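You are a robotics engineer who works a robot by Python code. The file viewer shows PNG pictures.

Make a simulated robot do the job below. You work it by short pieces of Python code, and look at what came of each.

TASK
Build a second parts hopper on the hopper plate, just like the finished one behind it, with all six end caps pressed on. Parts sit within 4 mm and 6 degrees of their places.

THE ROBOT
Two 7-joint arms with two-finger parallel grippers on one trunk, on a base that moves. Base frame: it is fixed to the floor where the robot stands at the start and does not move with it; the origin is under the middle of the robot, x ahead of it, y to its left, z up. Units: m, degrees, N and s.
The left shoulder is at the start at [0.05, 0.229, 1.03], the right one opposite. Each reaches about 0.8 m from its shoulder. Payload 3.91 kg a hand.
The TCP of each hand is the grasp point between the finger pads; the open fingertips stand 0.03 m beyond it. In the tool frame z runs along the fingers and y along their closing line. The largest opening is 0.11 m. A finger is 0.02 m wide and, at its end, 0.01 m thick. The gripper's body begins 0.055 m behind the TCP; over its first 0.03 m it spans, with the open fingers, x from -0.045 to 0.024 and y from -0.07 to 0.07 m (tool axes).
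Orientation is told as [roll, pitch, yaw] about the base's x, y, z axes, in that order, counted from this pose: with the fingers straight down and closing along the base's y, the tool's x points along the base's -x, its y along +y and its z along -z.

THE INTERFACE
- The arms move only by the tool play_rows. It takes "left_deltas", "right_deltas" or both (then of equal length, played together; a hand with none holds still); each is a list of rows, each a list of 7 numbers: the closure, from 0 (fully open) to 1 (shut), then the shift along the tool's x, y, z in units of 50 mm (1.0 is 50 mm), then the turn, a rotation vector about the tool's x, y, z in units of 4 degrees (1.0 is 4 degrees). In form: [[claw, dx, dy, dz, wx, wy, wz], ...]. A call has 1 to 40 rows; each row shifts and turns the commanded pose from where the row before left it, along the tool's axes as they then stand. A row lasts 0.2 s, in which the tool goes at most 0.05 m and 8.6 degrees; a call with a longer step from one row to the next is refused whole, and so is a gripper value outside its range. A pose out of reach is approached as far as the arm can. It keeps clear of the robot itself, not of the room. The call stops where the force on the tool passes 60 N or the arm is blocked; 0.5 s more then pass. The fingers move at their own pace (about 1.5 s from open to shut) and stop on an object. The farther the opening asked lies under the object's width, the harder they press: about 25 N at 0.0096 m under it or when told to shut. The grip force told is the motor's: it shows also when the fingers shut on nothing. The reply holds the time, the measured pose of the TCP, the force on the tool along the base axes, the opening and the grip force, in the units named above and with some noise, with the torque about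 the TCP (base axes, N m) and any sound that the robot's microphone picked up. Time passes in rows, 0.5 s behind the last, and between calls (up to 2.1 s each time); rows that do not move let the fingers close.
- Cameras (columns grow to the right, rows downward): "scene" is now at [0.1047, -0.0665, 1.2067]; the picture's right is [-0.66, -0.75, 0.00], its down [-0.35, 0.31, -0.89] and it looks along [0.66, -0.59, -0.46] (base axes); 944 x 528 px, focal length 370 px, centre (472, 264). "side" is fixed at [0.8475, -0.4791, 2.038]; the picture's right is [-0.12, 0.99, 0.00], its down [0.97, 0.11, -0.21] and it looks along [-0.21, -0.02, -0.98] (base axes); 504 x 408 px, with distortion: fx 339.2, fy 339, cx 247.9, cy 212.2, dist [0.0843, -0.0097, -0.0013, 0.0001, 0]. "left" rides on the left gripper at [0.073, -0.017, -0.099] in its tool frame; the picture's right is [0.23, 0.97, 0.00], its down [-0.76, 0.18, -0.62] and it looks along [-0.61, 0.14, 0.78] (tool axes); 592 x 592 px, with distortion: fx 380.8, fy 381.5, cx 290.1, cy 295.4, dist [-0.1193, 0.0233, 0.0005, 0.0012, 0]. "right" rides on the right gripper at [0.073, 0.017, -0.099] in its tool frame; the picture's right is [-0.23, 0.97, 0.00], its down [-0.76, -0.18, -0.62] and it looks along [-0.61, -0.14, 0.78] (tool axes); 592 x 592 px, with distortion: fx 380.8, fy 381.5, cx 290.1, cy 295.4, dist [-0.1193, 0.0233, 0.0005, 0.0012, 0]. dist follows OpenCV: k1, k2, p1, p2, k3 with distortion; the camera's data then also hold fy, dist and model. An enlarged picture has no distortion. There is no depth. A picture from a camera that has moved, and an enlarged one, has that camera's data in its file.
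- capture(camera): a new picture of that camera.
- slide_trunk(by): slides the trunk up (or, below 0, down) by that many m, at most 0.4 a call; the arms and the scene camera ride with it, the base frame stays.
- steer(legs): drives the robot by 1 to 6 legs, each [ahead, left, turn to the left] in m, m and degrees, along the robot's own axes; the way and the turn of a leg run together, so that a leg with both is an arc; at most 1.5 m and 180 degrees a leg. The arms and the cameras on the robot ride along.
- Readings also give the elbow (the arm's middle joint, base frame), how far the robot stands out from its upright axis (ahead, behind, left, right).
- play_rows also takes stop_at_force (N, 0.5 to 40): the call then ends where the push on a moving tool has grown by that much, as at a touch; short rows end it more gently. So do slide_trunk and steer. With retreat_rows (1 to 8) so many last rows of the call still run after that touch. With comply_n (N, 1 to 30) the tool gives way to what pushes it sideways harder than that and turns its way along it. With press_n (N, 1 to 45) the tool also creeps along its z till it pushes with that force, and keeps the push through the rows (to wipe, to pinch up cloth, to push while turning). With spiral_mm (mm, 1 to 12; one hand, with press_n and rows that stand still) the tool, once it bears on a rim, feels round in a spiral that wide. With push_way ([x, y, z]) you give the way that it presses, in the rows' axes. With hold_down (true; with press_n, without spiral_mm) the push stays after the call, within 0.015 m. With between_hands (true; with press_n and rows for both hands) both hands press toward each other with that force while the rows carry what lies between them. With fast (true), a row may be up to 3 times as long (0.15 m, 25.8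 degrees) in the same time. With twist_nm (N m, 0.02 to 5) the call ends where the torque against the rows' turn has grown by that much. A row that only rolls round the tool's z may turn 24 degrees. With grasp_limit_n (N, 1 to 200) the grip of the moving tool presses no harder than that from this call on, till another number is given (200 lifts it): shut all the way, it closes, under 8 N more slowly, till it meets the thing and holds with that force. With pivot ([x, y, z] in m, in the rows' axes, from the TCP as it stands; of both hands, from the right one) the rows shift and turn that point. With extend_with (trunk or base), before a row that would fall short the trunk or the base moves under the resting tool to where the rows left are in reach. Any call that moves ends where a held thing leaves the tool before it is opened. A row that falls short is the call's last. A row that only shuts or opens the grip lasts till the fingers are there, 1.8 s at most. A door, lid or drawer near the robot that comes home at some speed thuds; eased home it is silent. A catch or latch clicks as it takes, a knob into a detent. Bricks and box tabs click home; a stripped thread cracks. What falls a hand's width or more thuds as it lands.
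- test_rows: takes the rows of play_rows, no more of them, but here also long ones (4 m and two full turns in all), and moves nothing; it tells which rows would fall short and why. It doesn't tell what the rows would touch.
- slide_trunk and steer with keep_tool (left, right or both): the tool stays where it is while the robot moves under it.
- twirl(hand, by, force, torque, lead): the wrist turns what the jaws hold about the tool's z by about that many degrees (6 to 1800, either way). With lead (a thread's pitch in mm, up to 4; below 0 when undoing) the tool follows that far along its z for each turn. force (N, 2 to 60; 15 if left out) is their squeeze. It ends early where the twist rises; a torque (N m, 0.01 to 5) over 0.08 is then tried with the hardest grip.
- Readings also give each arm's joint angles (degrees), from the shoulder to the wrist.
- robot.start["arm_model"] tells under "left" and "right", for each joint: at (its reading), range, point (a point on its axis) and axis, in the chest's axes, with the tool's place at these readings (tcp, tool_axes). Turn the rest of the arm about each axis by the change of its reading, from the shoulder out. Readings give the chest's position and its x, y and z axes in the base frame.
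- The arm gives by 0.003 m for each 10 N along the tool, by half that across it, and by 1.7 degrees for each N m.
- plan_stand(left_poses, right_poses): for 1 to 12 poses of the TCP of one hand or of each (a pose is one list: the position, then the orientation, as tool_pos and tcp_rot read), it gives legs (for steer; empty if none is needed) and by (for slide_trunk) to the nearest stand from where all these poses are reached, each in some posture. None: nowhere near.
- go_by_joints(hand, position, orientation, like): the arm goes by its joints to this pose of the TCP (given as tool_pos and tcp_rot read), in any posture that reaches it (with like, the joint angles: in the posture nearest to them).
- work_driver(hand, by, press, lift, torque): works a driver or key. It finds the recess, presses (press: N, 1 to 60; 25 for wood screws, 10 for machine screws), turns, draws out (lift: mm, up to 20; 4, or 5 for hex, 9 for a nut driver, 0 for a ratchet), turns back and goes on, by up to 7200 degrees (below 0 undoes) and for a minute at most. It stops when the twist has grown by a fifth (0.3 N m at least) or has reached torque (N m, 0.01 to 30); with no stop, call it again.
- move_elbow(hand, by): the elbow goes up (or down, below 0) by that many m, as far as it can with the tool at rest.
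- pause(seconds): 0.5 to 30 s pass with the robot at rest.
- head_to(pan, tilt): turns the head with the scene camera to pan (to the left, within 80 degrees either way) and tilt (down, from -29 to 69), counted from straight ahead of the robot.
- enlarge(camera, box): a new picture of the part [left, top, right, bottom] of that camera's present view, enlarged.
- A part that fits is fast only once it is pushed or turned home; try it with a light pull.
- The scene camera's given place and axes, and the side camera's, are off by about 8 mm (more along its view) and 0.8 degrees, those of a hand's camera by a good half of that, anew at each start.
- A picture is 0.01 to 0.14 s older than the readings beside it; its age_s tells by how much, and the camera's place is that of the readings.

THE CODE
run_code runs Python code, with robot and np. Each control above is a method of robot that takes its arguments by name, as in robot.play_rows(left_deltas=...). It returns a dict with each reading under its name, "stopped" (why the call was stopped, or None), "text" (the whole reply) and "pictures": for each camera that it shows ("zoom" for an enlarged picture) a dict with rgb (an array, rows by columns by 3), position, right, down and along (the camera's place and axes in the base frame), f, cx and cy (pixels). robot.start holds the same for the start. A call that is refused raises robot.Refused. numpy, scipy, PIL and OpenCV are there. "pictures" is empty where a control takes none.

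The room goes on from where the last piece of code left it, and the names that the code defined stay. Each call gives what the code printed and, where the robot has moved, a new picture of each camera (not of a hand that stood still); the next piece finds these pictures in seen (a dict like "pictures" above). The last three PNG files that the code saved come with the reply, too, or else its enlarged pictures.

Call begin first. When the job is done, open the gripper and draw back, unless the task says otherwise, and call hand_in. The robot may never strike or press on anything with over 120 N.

Request:
begin()

```text
The code runs in /workdir/runs/start0.
t: 0.0
left_tool_pos: [0.412, -0.0628, 1.1236]
left_tcp_rot: [0.1, 0.0, 0.0]
left_contact_force: [0.1, -0.9, 0.5]
left_wrist_torque: [0.03, 0.02, 0.0]
left_gripper_width: 0.1101
left_finger_force: 0.1
left_joint angles: [119.3, -3.3, -75.4, 61.7, -68.3, 113.6, -106.5]
left_elbow: [0.3144, 0.1943, 1.1863]
right_tool_pos: [0.2778, -0.3918, 1.0987]
right_tcp_rot: [0.0, 0.1, 0.0]
right_contact_force: [-0.2, 0.2, 0.1]
right_wrist_torque: [0.03, 0.0, -0.02]
right_gripper_width: 0.1101
right_finger_force: 0.0
right_joint angles: [14.8, 112.9, 21.6, 110.3, -53.2, 113.6, -150.3]
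right_elbow: [0.0372, -0.5132, 1.1565]
trunk travel left (down, up): [-0.25, 0.253]
robot x, y, heading: [0.0027, -0.0027, -0.1]
stands out: [0.457, 0.295, 0.295, 0.583]
chest position: [-0.0002, -0.0002, 1.0299]
chest axes: [[1.0, 0.0, 0.0], [0.0, 1.0, 0.0], [0.0, 0.0, 1.0]]
head pan, tilt: [-41.4, 27.7]
at 0 s; pictures: scene, right, left, side
```

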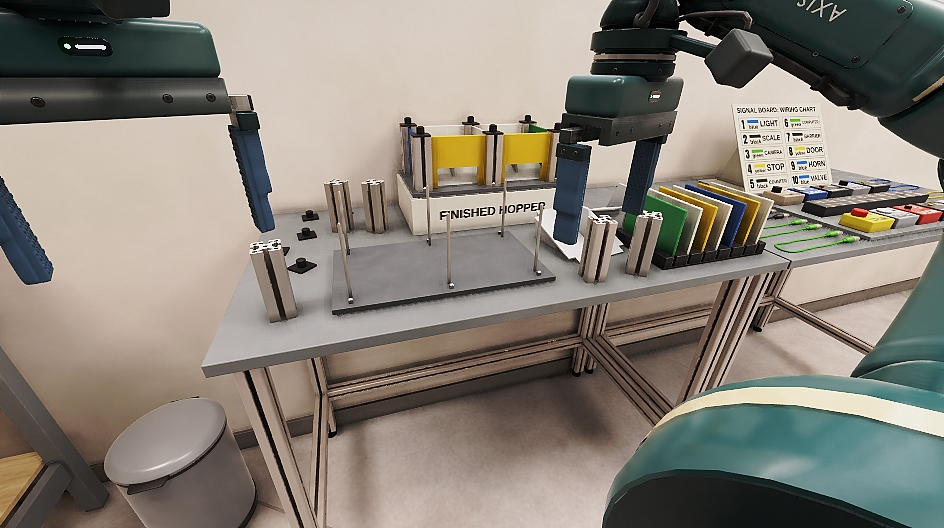

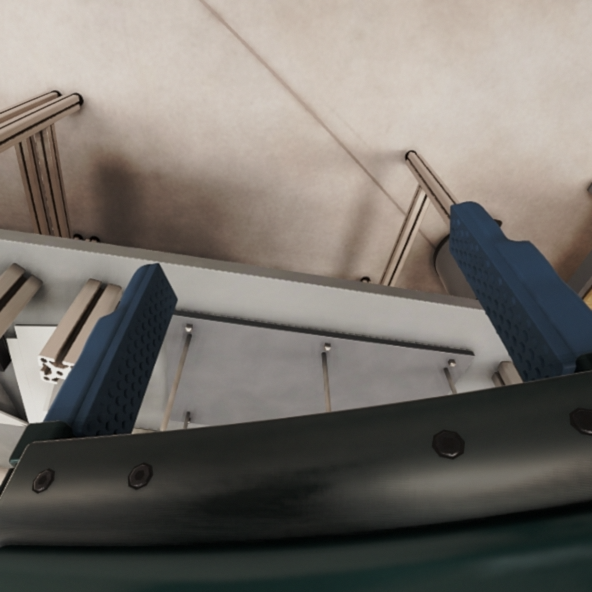

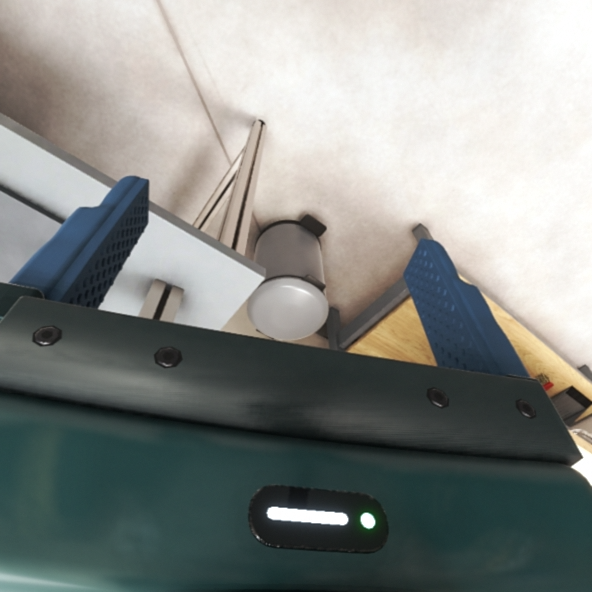

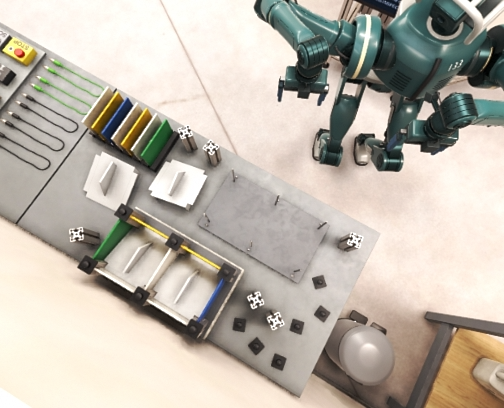

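```python
import json
print(robot.start.keys())
print(robot.start['arm_model'])
for k,v in robot.start['pictures'].items():
    print(k, {a:b for a,b in v.items() if a!='rgb'})
r=robot.enlarge(camera='side', box=[60,170,260,360])
r=robot.enlarge(camera='side', box=[50,70,250,240])
r=robot.enlarge(camera='scene', box=[380,95,580,245])
```

```text
dict_keys(['stopped', 'text', 't', 'left_tool_pos', 'left_tcp_rot', 'left_contact_force', 'left_wrist_torque', 'left_gripper_width', 'left_finger_force', 'left_joint angles', 'left_elbow', 'right_tool_pos', 'right_tcp_rot', 'right_contact_force', 'right_wrist_torque', 'right_gripper_width', 'right_finger_force', 'right_joint angles', 'right_elbow', 'trunk travel left (down, up)', 'robot x, y, heading', 'stands out', 'chest position', 'chest axes', 'head pan, tilt', 'pictures', 'arm_model'])
{'left': {'at': [119.29, -3.33, -75.41, 61.73, -68.28, 113.61, -106.52], 'range': [[-66.0, 170.0], [-23.0, 147.0], [-147.0, 147.0], [2.0, 144.0], [-164.0, 164.0], [-115.0, 115.0], [-172.0, 172.0]], 'point': [[0.05, 0.1646, 0.0], [0.05, 0.229, 0.0], [0.131, 0.2236, 0.0454], [0.3165, 0.1917, 0.1553], [0.3585, 0.1155, 0.2005], [0.4116, -0.0637, 0.2823], [0.4116, -0.0637, 0.2273]], 'axis': [[0.0, -1.0, 0.0], [-0.4893, 0.0, 0.8721], [-0.8707, 0.058, -0.4885], [0.4608, -0.2515, -0.8511], [-0.2607, 0.8783, -0.4007], [0.9587, 0.2846, 0.0], [-0.0001, 0.0001, 1.0]], 'slides': [False, False, False, False, False, False, False], 'tcp': [0.4117, -0.0637, 0.0923], 'tool_axes': [[-1.0, -0.0002, -0.0001], [-0.0002, 1.0, -0.0001], [0.0001, -0.0001, -1.0]]}, 'right': {'at': [14.75, 112.91, 21.63, 110.28, -53.21, 113.56, -150.33], 'range': [[-66.0, 170.0], [-23.0, 147.0], [-147.0, 147.0], [2.0, 144.0], [-164.0, 164.0], [-115.0, 115.0], [-172.0, 172.0]], 'point':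 [[0.05, -0.1646, 0.0], [0.05, -0.229, 0.0], [0.0408, -0.3147, 0.035], [0.0355, -0.5117, 0.128], [0.1158, -0.4844, 0.1773], [0.2783, -0.3918, 0.2588], [0.2782, -0.3918, 0.2038]], 'axis': [[0.0, -1.0, 0.0], [-0.967, 0.0, -0.2546], [-0.0991, -0.9211, 0.3764], [-0.5744, 0.3618, 0.7343], [0.7965, 0.4538, 0.3995], [-0.4951, 0.8688, 0.0003], [-0.0004, 0.0001, -1.0]], 'slides': [False, False, False, False, False, False, False], 'tcp': [0.2782, -0.3918, 0.0688], 'tool_axes': [[-1.0, -0.0001, 0.0004], [-0.0001, 1.0, 0.0001], [-0.0004, 0.0001, -1.0]]}}
scene {'position': array([ 0.1047, -0.0665,  1.2067]), 'right': array([-0.6614, -0.75  ,  0.    ]), 'down': array([-0.3486,  0.3074, -0.8854]), 'along': array([ 0.6641, -0.5857, -0.4647]), 'f': 370.1, 'cx': 472.0, 'cy': 264.0, 'age_s': 0.037}
right {'position': array([ 0.2048, -0.3742,  1.1959]), 'right': array([ 2.275e-01,  9.738e-01, -4.000e-04]), 'down': array([ 0.7614, -0.1777,  0.6234]), 'along': array([ 0.6069, -0.1422, -0.7819]), 'f': 380.8, 'cx': 290.1, 'cy': 295.4, 'fy': 381.5, 'dist': array([-0.1193,  0.0233,  0.0005,  0.0012,  0.    ]), 'model': 'radial', 'age_s': 0.019}
left {'position': array([ 0.3383, -0.0825,  1.2231]), 'right': array([-0.2272,  0.9738,  0.    ]), 'down': array([0.7614, 0.1777, 0.6233]), 'along': array([ 0.607 ,  0.1416, -0.7819]), 'f': 380.8, 'cx': 290.1, 'cy': 295.4, 'fy': 381.5, 'dist': array([-0.1193,  0.0233,  0.0005,  0.0012,  0.    ]), 'model': 'radial', 'age_s': 0.015}
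side {'position': array([ 0.8475, -0.4791,  2.038 ]), 'right': array([-0.1151,  0.9933,  0.    ]), 'down': array([ 0.9707,  0.1125, -0.2123]), 'along': array([-0.2109, -0.0244, -0.9772]), 'f': 339.2, 'cx': 247.9, 'cy': 212.2, 'fy': 339.0, 'dist': array([ 0.0843, -0.0097, -0.0013,  0.0001,  0.    ]), 'model': 'radial', 'age_s': 0.09}
at 0 s; pictures: 002_zoom.png, 003_zoom.png, 004_zoom.png
```

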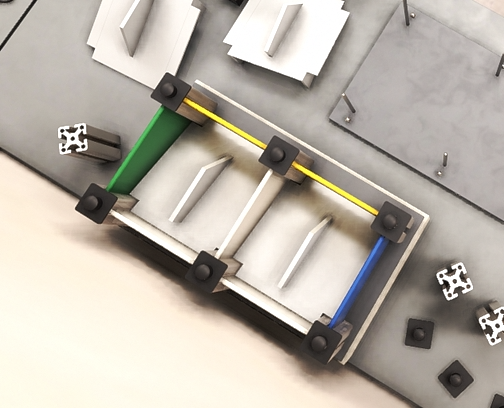

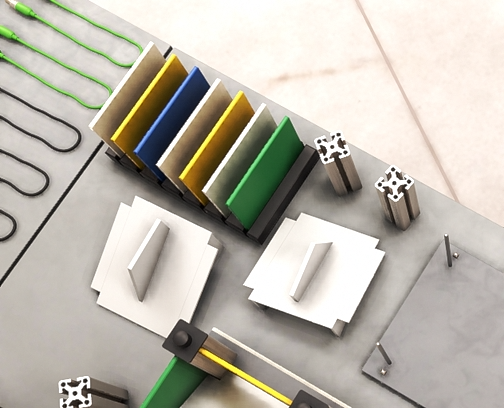

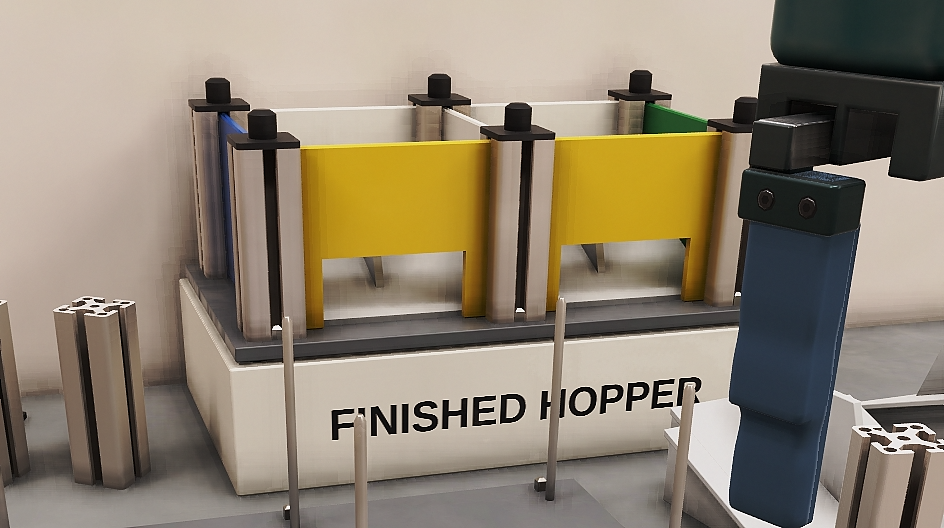

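```python
r=robot.enlarge(camera='scene', box=[230,160,570,330])
r=robot.enlarge(camera='scene', box=[520,160,790,300])
r=robot.enlarge(camera='side', box=[190,150,390,400])
```

```text
at 0 s; pictures: 005_zoom.png, 006_zoom.png, 007_zoom.png
```

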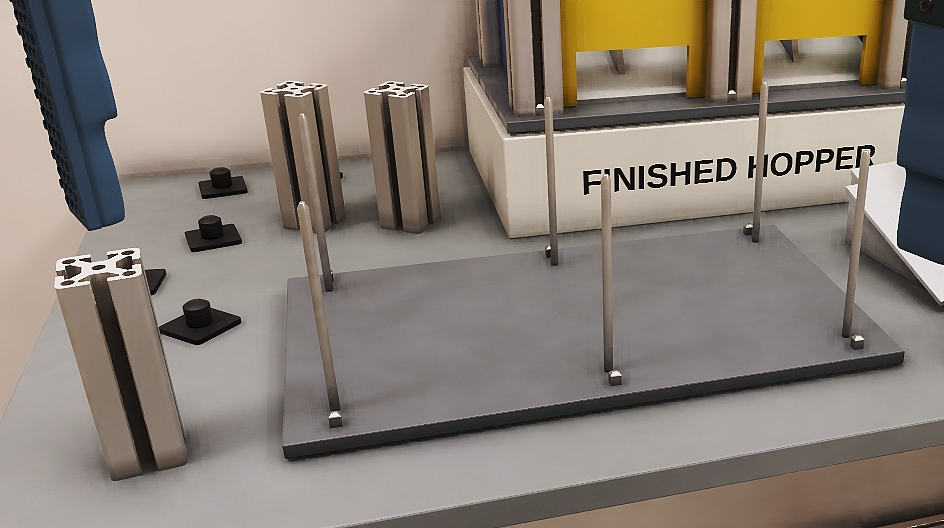

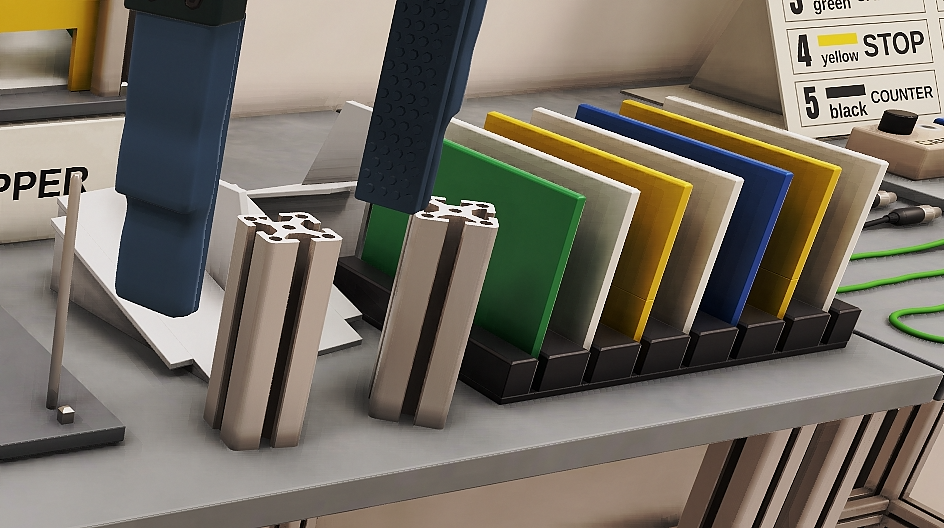

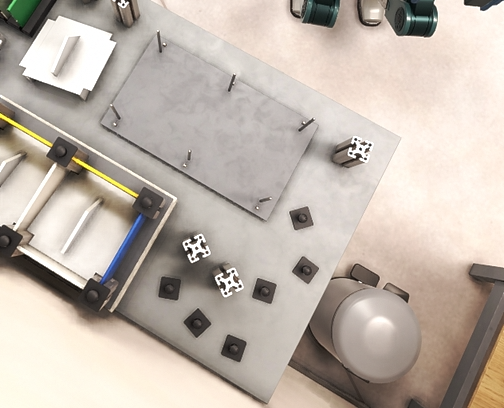

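```python
import cv2
from scipy.spatial.transform import Rotation as Rot
from PIL import Image, ImageDraw
np.set_printoptions(precision=4, suppress=True, linewidth=150)
def ray(p,uv):
    uv=np.array(uv,float)
    fx=p['f']; fy=p.get('fy',fx)
    if 'dist' in p and p['dist'] is not None:
        K=np.array([[fx,0,p['cx']],[0,fy,p['cy']],[0,0,1]])
        xy=cv2.undistortPointsIter(uv.reshape(1,1,2),K,np.array(p['dist'],float),None,None,(3,50,1e-9)).ravel()
    else:
        xy=np.array([(uv[0]-p['cx'])/fx,(uv[1]-p['cy'])/fy])
    d=xy[0]*np.array(p['right'])+xy[1]*np.array(p['down'])+np.array(p['along'])
    return np.array(p['position']), d/np.linalg.norm(d)
def proj(p,X):
    X=np.atleast_2d(np.array(X,float))-np.array(p['position'])
    c=np.stack([X@np.array(p['right']),X@np.array(p['down']),X@np.array(p['along'])],1)
    x=c[:,0]/c[:,2]; y=c[:,1]/c[:,2]
    if 'dist' in p and p['dist'] is not None:
        k1,k2,p1,p2,k3=p['dist']; r2=x*x+y*y
        s=1+k1*r2+k2*r2*r2+k3*r2**3
        x,y=x*s+2*p1*x*y+p2*(r2+2*x*x), y*s+p1*(r2+2*y*y)+2*p2*x*y
    return np.stack([p['f']*x+p['cx'],p.get('fy',p['f'])*y+p['cy']],1)
def onz(p,uv,z):
    o,d=ray(p,uv); return o+d*(z-o[2])/d[2]
def tri(obs):
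    A=np.zeros((3,3));b=np.zeros(3);rs=[]
    for p,uv in obs:
        o,d=ray(p,uv);M=np.eye(3)-np.outer(d,d);A+=M;b+=M@o;rs.append((o,M))
    X=np.linalg.solve(A,b)
    return X,[round(float(np.linalg.norm(M@(X-o))),4) for o,M in rs]
S0=robot.start['pictures']
sc=S0['scene'];sd=S0['side']
for n,a,b in [('tableFL',(202,367),(378,233)),('postFL top',(265,245),(355,241)),('plateFL',(332,311),(328,226)),('plateFR',(555,277),(233,168)),('postR1',(602,218),(212,149)),('postR2',(650,214),(186,134)),('capFL',(420,127),(226,273)),('capFM',(493,125),(174,241)),('capBL',(408,118),(196,327))]:
    print(n,tri([(sc,a),(sd,b)]))
print(r['pictures']['zoom'].keys(), r['pictures']['zoom']['rgb'].shape)
```

```text
tableFL (array([ 0.6152, -0.0475,  0.8591]), [0.0041, 0.0041])
postFL top (array([ 0.6721, -0.1646,  0.9806]), [0.0001, 0.0001])
plateFL (array([ 0.6129, -0.223 ,  0.8685]), [0.0028, 0.0028])
plateFR (array([ 0.4438, -0.5766,  0.8706]), [0.0058, 0.0058])
postR1 (array([ 0.4171, -0.6495,  0.9735]), [0.0003, 0.0003])
postR2 (array([ 0.3738, -0.7434,  0.9704]), [0.0002, 0.0002])
capFL (array([ 0.819 , -0.5437,  1.0963]), [0.0015, 0.0015])
capFM (array([ 0.7487, -0.698 ,  1.0943]), [0.0006, 0.0006])
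capBL (array([ 0.9642, -0.6046,  1.0985]), [0.0031, 0.0031])
dict_keys(['position', 'right', 'down', 'along', 'f', 'cx', 'cy', 'age_s', 'rgb']) (408, 504, 3)
at 0 s; pictures: none, as the robot has not moved
```

```python
th=np.radians(-25.5)
U=np.array([np.cos(th),np.sin(th),0]);V=np.array([-np.sin(th),np.cos(th),0]);Z=np.array([0,0,1.])
def T(X): X=np.array(X); return np.array([X@U,X@V,X[2]])
def W(t): return t[0]*U+t[1]*V+t[2]*Z
for n,uv,z in [('postFL',(355,241),.98),('postB1',(255,300),.98),('postB2',(276,321),.98),('postR1',(212,149),.98),('postR2',(186,134),.98),('postBR',(76,235),.98),
 ('cap1',(320,283),.87),('cap2',(323,314),.87),('cap3',(297,326),.87),('cap4',(240,325),.87),('cap5',(256,346),.87),('cap6',(279,361),.87),
 ('ramp1',(177,184),.92),('ramp2',(110,179),.92),('green',(153,142),.97),('lastwhite',(95,107),.97),('plFL',(328,226),.87),('plFR',(233,168),.87),('plBL',(298,283),.87),('plBR',(197,226),.87),('tabFL',(378,233),.86),('tabBL',(300,396),.86),('tabFR',(113,90),.86),('tabBR',(17,223),.86)]:
    print(n,T(onz(sd,uv,z)))
r=robot.head_to(pan=0,tilt=69)
print(r['text'])
```

```text
postFL [0.6773 0.141  0.98  ]
postB1 [ 0.9942 -0.0279  0.98  ]
postB2 [1.0118 0.0562 0.98  ]
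postR1 [ 0.6582 -0.4043  0.98  ]
postR2 [ 0.6602 -0.5063  0.98  ]
postBR [ 1.1196 -0.6003  0.98  ]
cap1 [0.8336 0.1312 0.87  ]
cap2 [0.9148 0.1875 0.87  ]
cap3 [0.9926 0.1345 0.87  ]
cap4 [ 1.0891 -0.024   0.87  ]
cap5 [1.1152 0.0535 0.87  ]
cap6 [1.1136 0.1383 0.87  ]
ramp1 [ 0.8107 -0.4545  0.92  ]
ramp2 [ 0.9168 -0.6546  0.92  ]
green [ 0.7399 -0.5866  0.97  ]
lastwhite [ 0.7414 -0.8197  0.97  ]
plFL [0.6499 0.0596 0.87  ]
plFR [ 0.6462 -0.3351  0.87  ]
plBL [0.873  0.0693 0.87  ]
plBR [ 0.8923 -0.3265  0.87  ]
tabFL [0.5775 0.2176 0.86  ]
tabBL [1.1649 0.2456 0.86  ]
tabFR [ 0.6259 -0.8831  0.86  ]
tabBR [ 1.2057 -0.8505  0.86  ]
t: 1.5
left_tool_pos: [0.412, -0.0628, 1.1236]
left_tcp_rot: [0.1, 0.0, 0.0]
left_contact_force: [0.4, -0.8, 0.0]
left_wrist_torque: [0.0, 0.03, 0.01]
left_gripper_width: 0.1101
left_finger_force: 0.0
left_joint angles: [119.3, -3.3, -75.4, 61.7, -68.3, 113.6, -106.5]
left_elbow: [0.3144, 0.1943, 1.1863]
right_tool_pos: [0.2778, -0.3918, 1.0987]
right_tcp_rot: [0.0, 0.1, 0.0]
right_contact_force: [-0.2, 0.3, 0.6]
right_wrist_torque: [0.0, 0.01, 0.05]
right_gripper_width: 0.1101
right_finger_force: 0.0
right_joint angles: [14.8, 112.9, 21.6, 110.3, -53.2, 113.6, -150.3]
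right_elbow: [0.0372, -0.5132, 1.1565]
trunk travel left (down, up): [-0.25, 0.253]
robot x, y, heading: [0.0027, -0.0027, -0.1]
stands out: [0.457, 0.295, 0.295, 0.583]
chest position: [-0.0002, -0.0002, 1.0299]
chest axes: [[1.0, 0.0, 0.0], [0.0, 1.0, 0.0], [0.0, 0.0, 1.0]]
head pan, tilt: [0.0, 68.7]
at 1 s; pictures: scene, side
```

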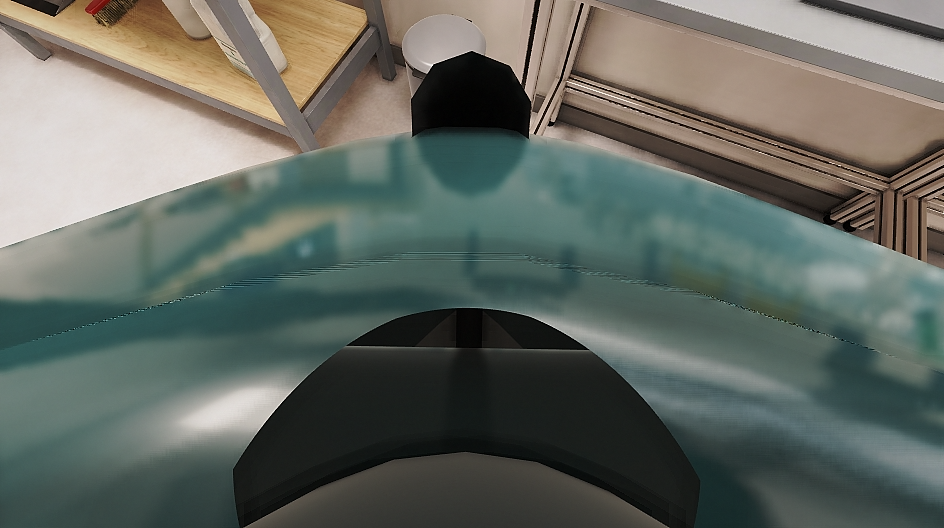

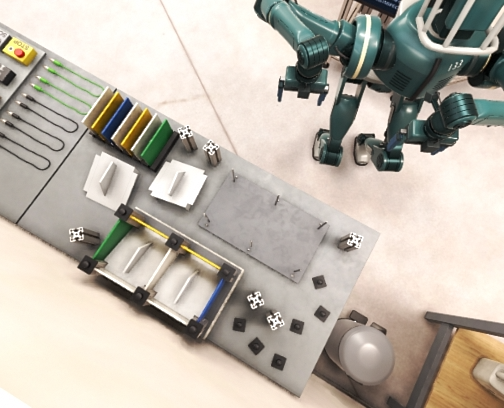

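```python
R0=np.diag([-1.,1,-1])
def RPY(rpy): return Rot.from_euler('xyz',rpy,degrees=True).as_matrix()@R0
def toRPY(R): return Rot.from_matrix(R@R0.T).as_euler('xyz',degrees=True)
ST={'last':r}
CL={'left':0.0,'right':0.0}
def upd(r):
    if 'left_tool_pos' in r: ST['last']=r
    return r
def pose(h,r=None):
    r=r or ST['last']; return np.array(r[h+'_tool_pos'],float),RPY(r[h+'_tcp_rot'])
def brief(h,r=None):
    r=r or ST['last']; p,R=pose(h,r)
    print(h,'T',T(p),'rpy',r[h+'_tcp_rot'],'F',r[h+'_contact_force'],'w',r[h+'_gripper_width'],'gf',r[h+'_finger_force'],'stop:',r['stopped'],'J',r[h+'_joint angles'])
def mkrows(p0,Ra,p1,Rb,cl,step=0.03,astep=6.0,n=None):
    rv=Rot.from_matrix(Ra.T@Rb).as_rotvec()
    ang=np.degrees(np.linalg.norm(rv)); d=np.linalg.norm(p1-p0)
    if n is None: n=max(1,int(np.ceil(max(d/step,ang/astep))))
    rows=[];R=Ra.copy()
    for i in range(n):
        dl=R.T@(p1-p0)/n
        rows.append([float(cl)]+[float(x) for x in dl/0.05]+[float(x) for x in np.degrees(rv/n)/4])
        R=R@Rot.from_rotvec(rv/n).as_matrix()
    return rows
r=upd(robot.slide_trunk(by=0.22)); print(r['text'])
r=upd(robot.head_to(pan=-20,tilt=35))
```

```text
t: 4.7
left_tool_pos: [0.4119, -0.0637, 1.3432]
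left_tcp_rot: [0.1, 0.0, 0.0]
left_contact_force: [-0.3, 0.6, 0.0]
left_wrist_torque: [0.01, 0.03, 0.01]
left_gripper_width: 0.1101
left_finger_force: 0.0
left_joint angles: [119.4, -3.3, -75.6, 61.7, -68.1, 113.5, -106.6]
left_elbow: [0.3137, 0.1914, 1.4057]
right_tool_pos: [0.2768, -0.3919, 1.3172]
right_tcp_rot: [0.0, 0.1, 0.0]
right_contact_force: [0.7, -0.2, 0.1]
right_wrist_torque: [-0.01, -0.01, 0.01]
right_gripper_width: 0.1101
right_finger_force: 0.1
right_joint angles: [15.0, 113.1, 21.4, 110.2, -53.1, 113.5, -150.5]
right_elbow: [0.0349, -0.5112, 1.3793]
trunk travel left (down, up): [-0.47, 0.033]
robot x, y, heading: [0.0027, -0.0027, -0.1]
stands out: [0.457, 0.295, 0.295, 0.582]
chest position: [0.0009, -0.0001, 1.2484]
chest axes: [[1.0, 0.0, -0.0001], [0.0, 1.0, 0.0001], [0.0001, -0.0001, 1.0]]
head pan, tilt: [0.1, 68.7]
at 6 s; pictures: scene, right, left, side
```

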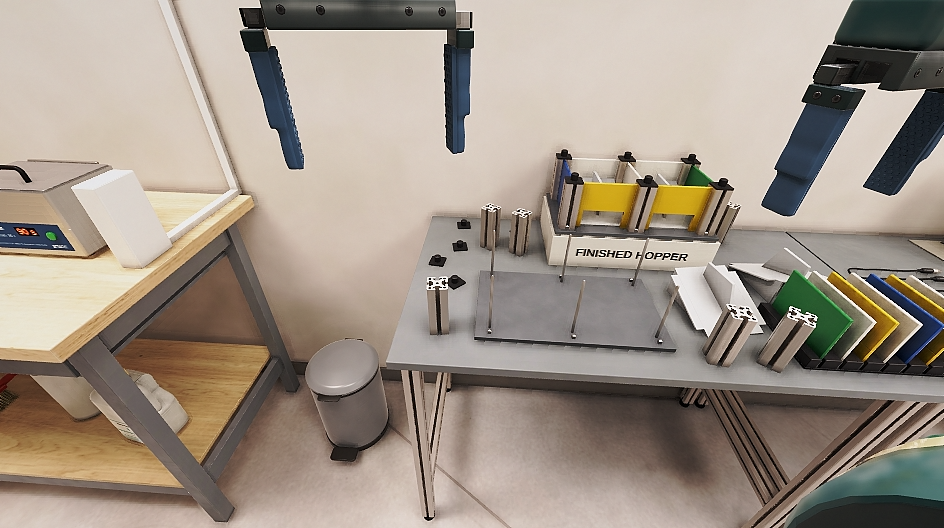

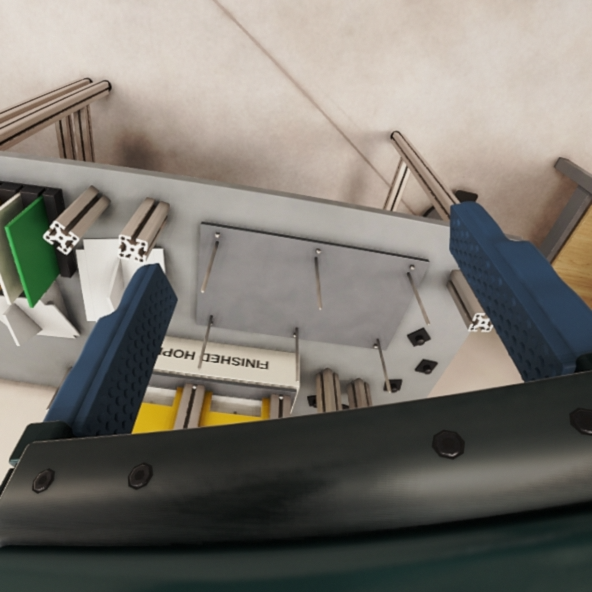

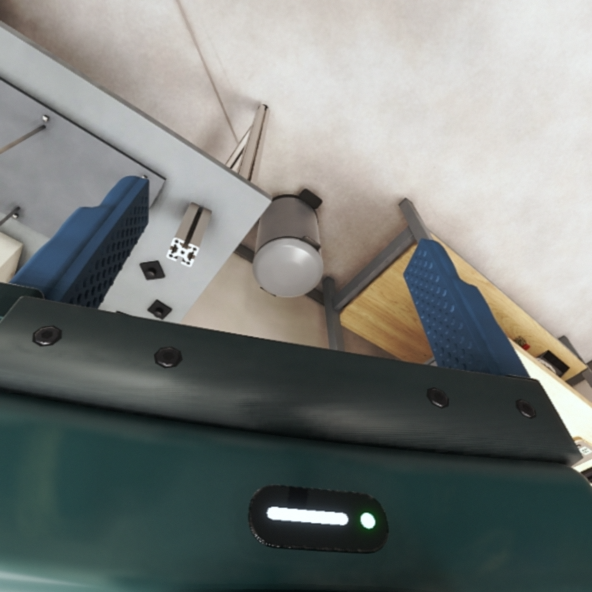

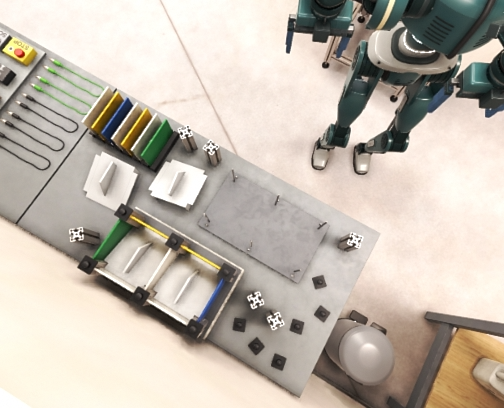

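```python
def play(h,rows,**kw):
    out=None
    for i in range(0,len(rows),40):
        out=upd(robot.play_rows(**{h+'_deltas':rows[i:i+40]},**kw))
        if out['stopped']: break
    CL[h]=rows[-1][0]
    return out
def test(h,p1,Rb,**kw):
    p0,Ra=pose(h)
    rows=mkrows(p0,Ra,np.array(p1,float),Rb,CL[h],**kw)
    return robot.test_rows(**{h+'_deltas':rows[:40]})
def move(h,p1,Rb=None,cl=None,step=0.03,astep=6.0,**kw):
    p0,Ra=pose(h)
    if Rb is None: Rb=Ra
    if cl is None: cl=CL[h]
    rows=mkrows(p0,Ra,np.array(p1,float),Rb,cl,step,astep)
    return play(h,rows,**kw)
print(test('left',[0.36,0.2,1.22],RPY([0,0,0]))['text'])
print(test('right',[0.34,-0.28,1.22],RPY([0,0,0]))['text'])
```

```text
every row is in reach
every row is in reach
at 6 s; pictures: scene, side
```

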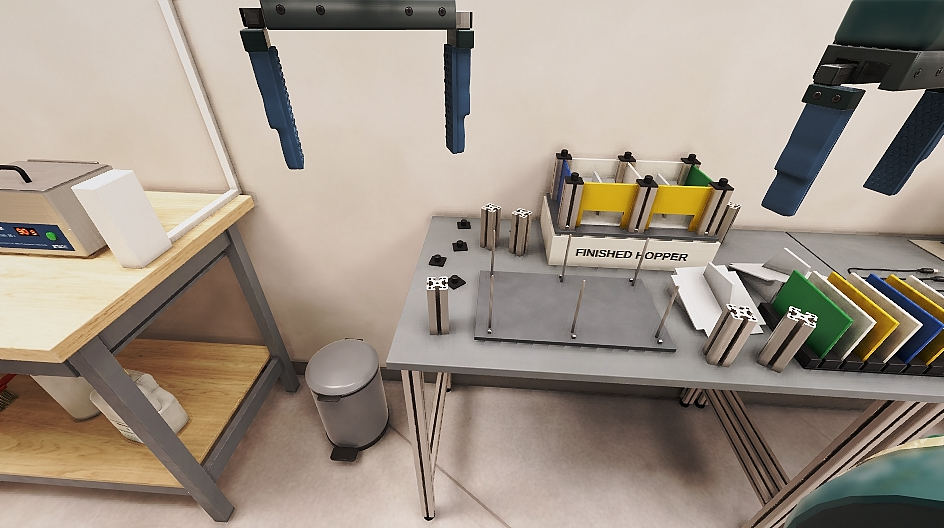

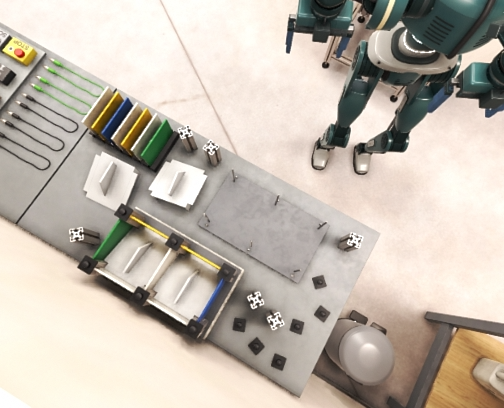

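```python
r=move('left',[0.36,0.2,1.22],RPY([0,0,0]));brief('left')
r=move('right',[0.34,-0.28,1.22],RPY([0,0,0]));brief('right')
r=upd(robot.steer(legs=[[0,0,-26],[0.28,-0.2,0]]));print(r['text'])
r=upd(robot.head_to(pan=0,tilt=40))
```

```text
left T [0.2386 0.3358 1.2189] rpy [0.0, 0.0, 0.0] F [-0.2, -0.2, -0.5] w 0.1101 gf 0.1 stop: None J [116.4, 52.9, -89.1, 117.9, -65.2, 101.5, -112.3]
right T [ 0.4275 -0.1047  1.2236] rpy [-0.1, 0.2, 0.0] F [-0.5, 0.7, -0.7] w 0.1101 gf 0.1 stop: None J [-11.2, 128.9, 28.3, 120.6, -50.6, 81.6, -138.7]
t: 14.2
left_tool_pos: [0.5781, -0.2711, 1.2201]
left_tcp_rot: [0.1, 0.0, -25.5]
left_contact_force: [0.3, 0.3, 0.6]
left_wrist_torque: [-0.01, -0.02, -0.02]
left_gripper_width: 0.1101
left_finger_force: 0.0
left_joint angles: [116.5, 52.9, -89.1, 118.0, -65.2, 101.5, -112.2]
left_elbow: [0.5777, 0.0237, 1.3392]
right_tool_pos: [0.3559, -0.6982, 1.2241]
right_tcp_rot: [0.0, -0.1, -25.6]
right_contact_force: [-0.4, -0.3, 1.1]
right_wrist_torque: [0.0, 0.02, 0.01]
right_gripper_width: 0.1101
right_finger_force: 0.1
right_joint angles: [-11.1, 128.8, 28.3, 120.6, -50.6, 81.6, -138.8]
right_elbow: [0.0633, -0.7612, 1.4443]
trunk travel left (down, up): [-0.47, 0.033]
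robot x, y, heading: [0.1657, -0.3009, -25.5]
stands out: [0.404, 0.295, 0.523, 0.54]
chest position: [0.1677, -0.299, 1.2504]
chest axes: [[0.9029, -0.4298, -0.0003], [0.4298, 0.9029, 0.0002], [0.0002, -0.0004, 1.0]]
head pan, tilt: [-20.0, 34.9]
at 15 s; pictures: scene, right, left, side
```

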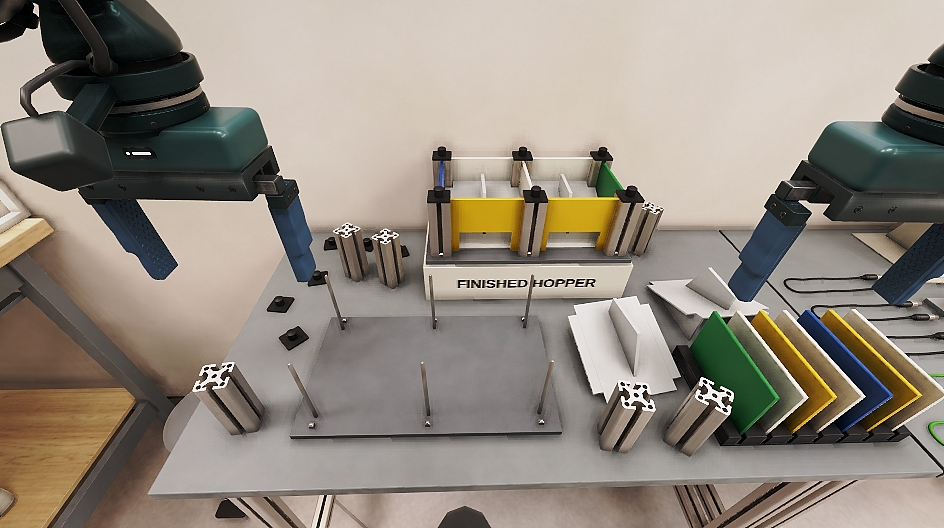

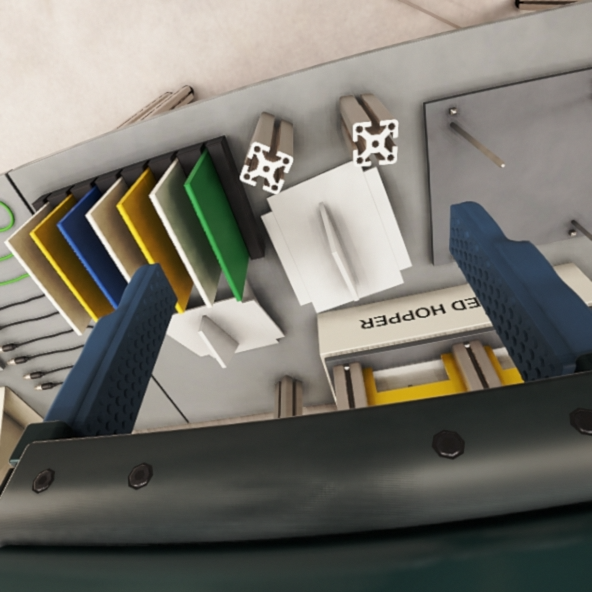

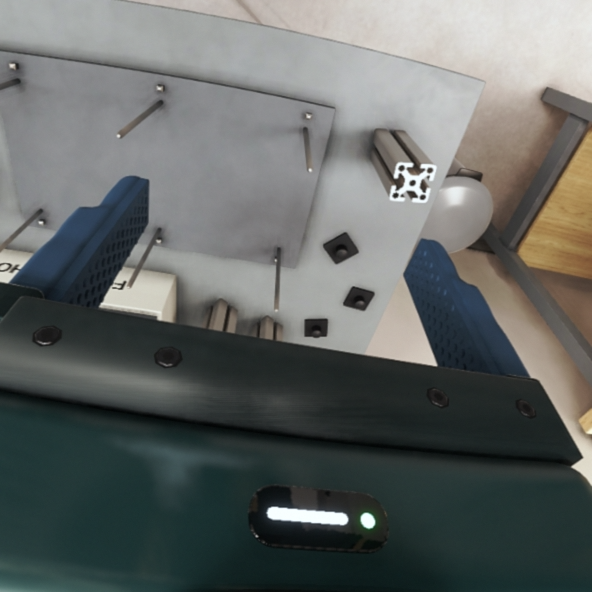

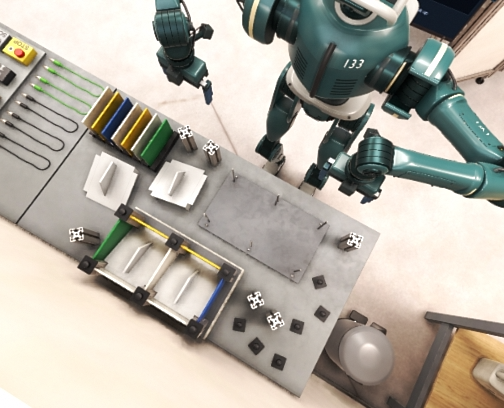

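```python
print(ST['last']['text'])
r=robot.enlarge(camera='scene', box=[410,135,680,305])
r=robot.enlarge(camera='scene', box=[555,255,815,405])
r=robot.enlarge(camera='scene', box=[660,290,944,460])
```

```text
t: 15.4
left_tool_pos: [0.5781, -0.2711, 1.2202]
left_tcp_rot: [0.0, 0.0, -25.3]
left_contact_force: [-0.1, -0.1, 0.1]
left_wrist_torque: [0.0, 0.01, 0.0]
left_gripper_width: 0.1101
left_finger_force: 0.1
left_joint angles: [116.5, 52.9, -89.1, 118.0, -65.2, 101.5, -112.2]
left_elbow: [0.5777, 0.0237, 1.3392]
right_tool_pos: [0.3559, -0.6982, 1.2243]
right_tcp_rot: [0.0, 0.0, -25.4]
right_contact_force: [-0.3, 0.3, -0.2]
right_wrist_torque: [0.02, 0.02, -0.02]
right_gripper_width: 0.1101
right_finger_force: 0.0
right_joint angles: [-11.1, 128.8, 28.3, 120.6, -50.6, 81.6, -138.8]
right_elbow: [0.0622, -0.765, 1.4453]
trunk travel left (down, up): [-0.47, 0.033]
robot x, y, heading: [0.1658, -0.3012, -25.5]
stands out: [0.404, 0.295, 0.523, 0.539]
chest position: [0.1677, -0.299, 1.2504]
chest axes: [[0.9029, -0.4298, 0.0], [0.4298, 0.9029, 0.0], [0.0, 0.0, 1.0]]
head pan, tilt: [0.0, 40.1]
at 15 s; pictures: 021_zoom.png, 022_zoom.png, 023_zoom.png
```

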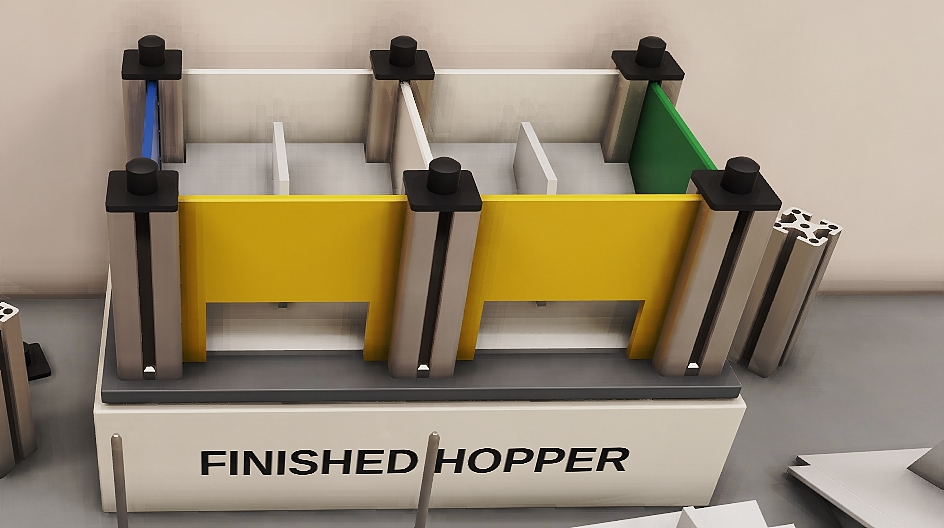

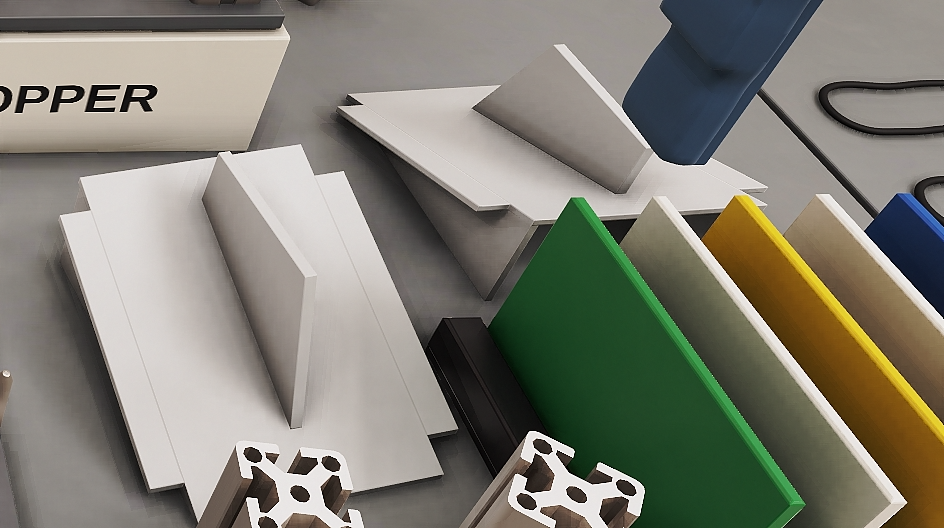

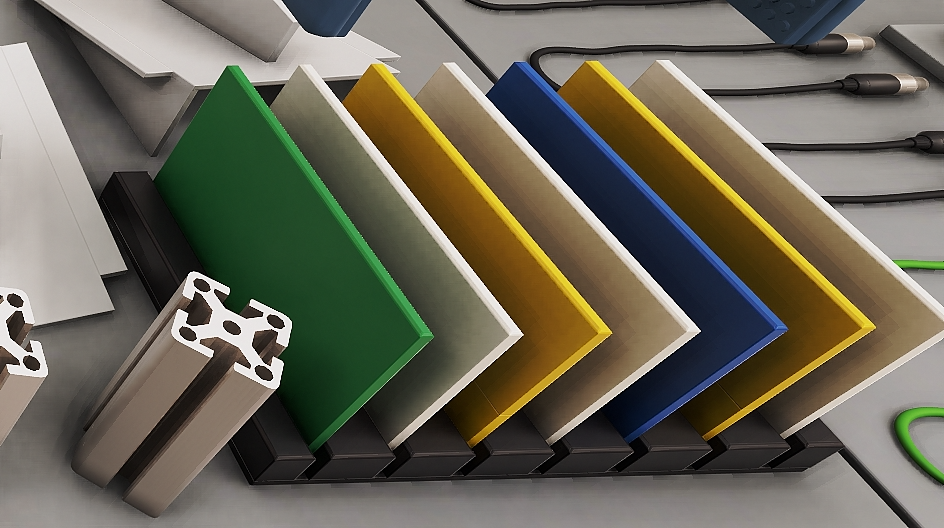

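```python
def camR(p): return np.stack([p['right'],p['down'],p['along']],1)
for h in ['left','right']:
    for i in range(3):
        r=robot.capture(camera=h); p=r['pictures'][h]
        if h+'_tool_pos' in r:
            tp,R=pose(h,r)
        else: tp,R=pose(h)
        print(h,tp,toRPY(R),p['position'],R.T@(p['position']-tp),(R.T@camR(p))[:,2],(R.T@camR(p))[:,0])
print(r.keys()); print(r['text'])
for h in ['left','right']:
    p=S0[h]; tp,R=pose(h,robot.start); print(h,R.T@(p['position']-tp),(R.T@camR(p))[:,2],(R.T@camR(p))[:,0])
```

```text
left [ 0.5781 -0.2711  1.2202] [  0.    0.  -25.3] [ 0.5046 -0.2553  1.3188] [ 0.0732 -0.0171 -0.0986] [-0.6077  0.1378  0.7821] [0.2228 0.9749 0.0013]
left [ 0.5781 -0.2711  1.2202] [  0.    0.  -25.3] [ 0.5046 -0.2553  1.3188] [ 0.0732 -0.0171 -0.0986] [-0.6077  0.1378  0.7821] [0.2228 0.9749 0.0013]
left [ 0.5781 -0.2711  1.2202] [  0.    0.  -25.3] [ 0.5046 -0.2553  1.3188] [ 0.0732 -0.0171 -0.0986] [-0.6077  0.1378  0.7821] [0.2228 0.9749 0.0013]
right [ 0.3559 -0.6982  1.2243] [  0.    0.  -25.4] [ 0.297  -0.6499  1.3211] [ 0.0739  0.0184 -0.0968] [-0.6071 -0.1418  0.7819] [-0.2278  0.9737 -0.0002]
right [ 0.3559 -0.6982  1.2243] [  0.    0.  -25.4] [ 0.297  -0.6499  1.3211] [ 0.0739  0.0184 -0.0968] [-0.6071 -0.1418  0.7819] [-0.2278  0.9737 -0.0002]
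right [ 0.3559 -0.6982  1.2243] [  0.    0.  -25.4] [ 0.297  -0.6499  1.3211] [ 0.0739  0.0184 -0.0968] [-0.6071 -0.1418  0.7819] [-0.2278  0.9737 -0.0002]
dict_keys(['stopped', 'text', 'taken', 'pictures'])
taken
left [ 0.0737 -0.0195 -0.0995] [-0.607   0.1402  0.7821] [0.2272 0.9738 0.0017]
right [ 0.0732  0.0176 -0.0971] [-0.6083 -0.1422  0.7808] [-0.2275  0.9738  0.    ]
at 15 s; pictures: none, as the robot has not moved
```

```python
def zoom(cam,uv,half=49):
    Wd,Ht={'left':(592,592),'right':(592,592),'scene':(944,528),'side':(504,408)}[cam]
    hx=half; hy=half*Ht/Wd
    cx=min(max(uv[0],hx),Wd-hx); cy=min(max(uv[1],hy),Ht-hy)
    return robot.enlarge(camera=cam,box=[int(round(cx-hx)),int(round(cy-hy)),int(round(cx+hx)),int(round(cy+hy))])['pictures']['zoom']
zl=zoom('left',(413,183)); zr=zoom('right',(375,143))
for z in (zl,zr): print({a:b for a,b in z.items() if a!='rgb'},z['rgb'].shape)
print({a:b for a,b in seen['left'].items() if a!='rgb'})
```

```text
{'position': array([ 0.5046, -0.2553,  1.3188]), 'right': array([ 0.2152,  0.9766, -0.0013]), 'down': array([ 0.7639, -0.1675,  0.6232]), 'along': array([ 0.6083, -0.1351, -0.7821]), 'f': 2138.2, 'cx': -418.1, 'cy': 948.9, 'age_s': 0.037} (592, 592, 3)
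{'position': array([ 0.297 , -0.6499,  1.3211]), 'right': array([0.6234, 0.7819, 0.0002]), 'down': array([ 0.6113, -0.4875,  0.6235]), 'along': array([ 0.4876, -0.3885, -0.7819]), 'f': 2108.0, 'cx': -193.1, 'cy': 1169.3, 'age_s': 0.041} (592, 592, 3)
{'position': array([ 0.5046, -0.2553,  1.3188]), 'right': array([ 0.2152,  0.9766, -0.0013]), 'down': array([ 0.7639, -0.1675,  0.6232]), 'along': array([ 0.6083, -0.1351, -0.7821]), 'f': 380.8, 'cx': 290.1, 'cy': 295.4, 'fy': 381.5, 'dist': array([-0.1193,  0.0233,  0.0005,  0.0012,  0.    ]), 'model': 'radial', 'age_s': 0.037}
at 15 s; pictures: 030_zoom.png, 031_zoom.png
```

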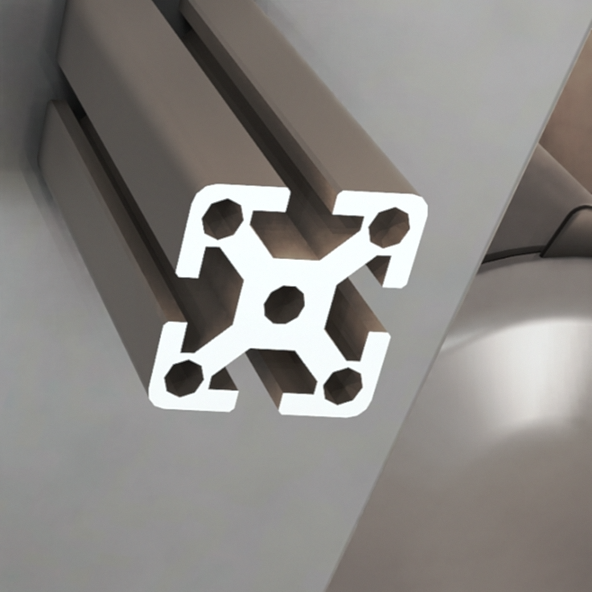

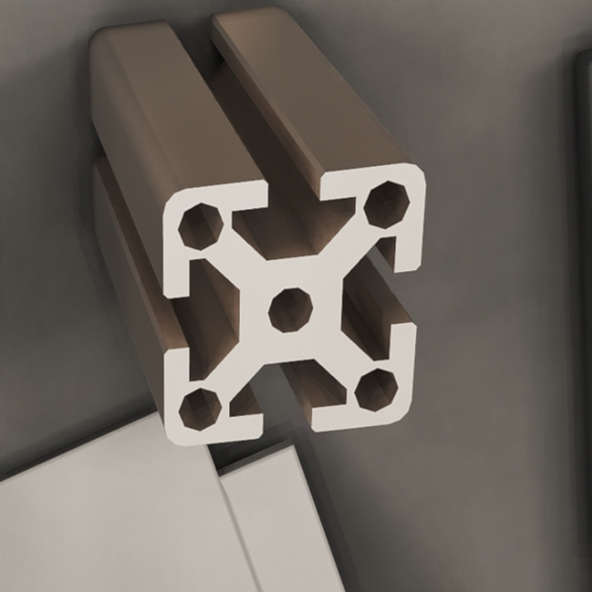

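```python
def holes(z,dbg=False):
    g=cv2.cvtColor(np.ascontiguousarray(z['rgb']),cv2.COLOR_RGB2GRAY); g=cv2.GaussianBlur(g,(3,3),0)
    best=None
    top=np.percentile(g,98)
    for fr in [0.72,0.78,0.84,0.66,0.9,0.6]:
        m=(g>top*fr).astype(np.uint8)
        cs,hi=cv2.findContours(m,cv2.RETR_CCOMP,cv2.CHAIN_APPROX_NONE)
        if hi is None: continue
        hi=hi[0]; cand=[]
        for i,c in enumerate(cs):
            if hi[i][3]!=-1:
                a=cv2.contourArea(c)
                if a<120 or len(c)<20: continue
                (ex,ey),(A,B),_=cv2.fitEllipse(c)
                if abs(a/(np.pi*A*B/4)-1)<0.04 and min(A,B)/max(A,B)>0.35:
                    M=cv2.moments(c); cand.append((hi[i][3],M['m10']/M['m00'],M['m01']/M['m00'],a))
        for par in set(c[0] for c in cand):
            cc=np.array([c[1:] for c in cand if c[0]==par])
            if len(cc)==5:
                mid=cc[:,:2].mean(0); d=np.linalg.norm(mid-np.array(g.shape[::-1])/2)
                if best is None or d<best[0]-30: best=(d,cc[:,:2])
        if best is not None and best[0]<150: break
    if best is None: return None
    cc=best[1]; k=np.argmin(np.linalg.norm(cc-cc.mean(0),axis=1))
    return np.vstack([cc[k],np.delete(cc,k,0)])
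def RT(yaw=0,pitch=0,roll=0):
    # orientation relative to table axes; pitch>0 leans the fingertips away from the robot
    return Rot.from_euler('z',-25.5,degrees=True).as_matrix()@Rot.from_euler('y',-pitch,degrees=True).as_matrix()@Rot.from_euler('x',roll,degrees=True).as_matrix()@Rot.from_euler('z',yaw,degrees=True).as_matrix()@R0
def cap(h): return robot.capture(camera=h)['pictures'][h]
for z in (zl,zr):
    hh=holes(z); print(hh); print([T(onz(z,u,0.98)) for u in hh])
CAL={'left':[],'right':[]}
def calview(h,name,X):
    p=cap(h); uv=proj(p,X)[0]
    if not (30<uv[0]<560 and 30<uv[1]<400): print(name,'out',uv); return
    dist=np.linalg.norm(X-p['position'])
    z=zoom(h,uv,half=max(49,381*0.04/dist)); hh=holes(z)
    if hh is None: print(name,'no holes',uv); return
    CAL[h].append((name,{a:b for a,b in z.items() if a!='rgb'},hh,pose(h)))
    print(name,uv,T(onz(z,hh[0],0.98)))
PFL=onz(zl,holes(zl)[0],0.98)
calview('left','FL',PFL)
for off,yaw,pit,rol in [((0,0,0.10),0,0,0),((0,0,0.10),-45,0,0),((0.0,0,0.09),40,0,0),((-0.03,0,0.10),0,20,0)]:
    t=test('left',PFL+W(np.array(off)),RT(yaw,pit,rol))['text']; print(t)
    if 'every' not in t: continue
    move('left',PFL+W(np.array(off)),RT(yaw,pit,rol)); brief('left'); calview('left','FL',PFL)
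```

```text
[[283.7792 304.3754]
 [342.4256 385.7504]
 [183.5364 377.9894]
 [388.7481 227.2243]
 [222.1851 218.6515]]
[array([0.6713, 0.1286, 0.98  ]), array([0.6821, 0.1441, 0.98  ]), array([0.6868, 0.1177, 0.98  ]), array([0.6557, 0.1395, 0.98  ]), array([0.6604, 0.1131, 0.98  ])]
[[290.1449 309.7897]
 [199.6717 408.9883]
 [375.7729 389.5307]
 [200.3284 226.2635]
 [386.1459 204.4516]]
[array([ 0.6626, -0.4078,  0.98  ]), array([ 0.6748, -0.4233,  0.98  ]), array([ 0.6781, -0.3955,  0.98  ]), array([ 0.6472, -0.4201,  0.98  ]), array([ 0.6504, -0.3923,  0.98  ])]
FL [412.4073 182.9705] [0.6713 0.1286 0.98  ]
every row is in reach
left T [0.6719 0.1264 1.0784] rpy [0.0, 0.0, -25.3] F [-1.2, -0.4, 0.5] w 0.1101 gf 0.1 stop: None J [99.2, 72.1, -96.9, 116.2, -86.6, 90.4, -136.0]
FL [291.8673 171.2979] [0.6719 0.1359 0.98  ]
left hand would fall short: row 7, 8 (row 7: joint 7 at its end (1 is at the shoulder); short by 0.002 m and 3.0 degrees; another posture of the arm reaches the last pose; with extend_with the robot looks for a place from which the rows are in reach)
every row is in reach
left T [0.6707 0.1309 1.0708] rpy [0.1, 0.1, 14.2] F [-1.2, -0.1, 0.9] w 0.1101 gf 0.0 stop: None J [99.9, 72.7, -99.2, 116.4, -87.2, 89.1, -96.9]
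FL [288.4498 178.9281] [0.6745 0.1309 0.98  ]
every row is in reach
left T [0.6409 0.1274 1.0794] rpy [0.0, -20.1, -25.4] F [-0.4, -0.6, 0.3] w 0.1101 gf 0.1 stop: None J [98.7, 87.2, -96.8, 136.3, -103.7, 77.9, -129.4]
FL [296.1334 161.7224] [0.6669 0.1341 0.98  ]
at 21 s; pictures: scene, left, side, 037_zoom.png, 042_zoom.png, 046_zoom.png
```

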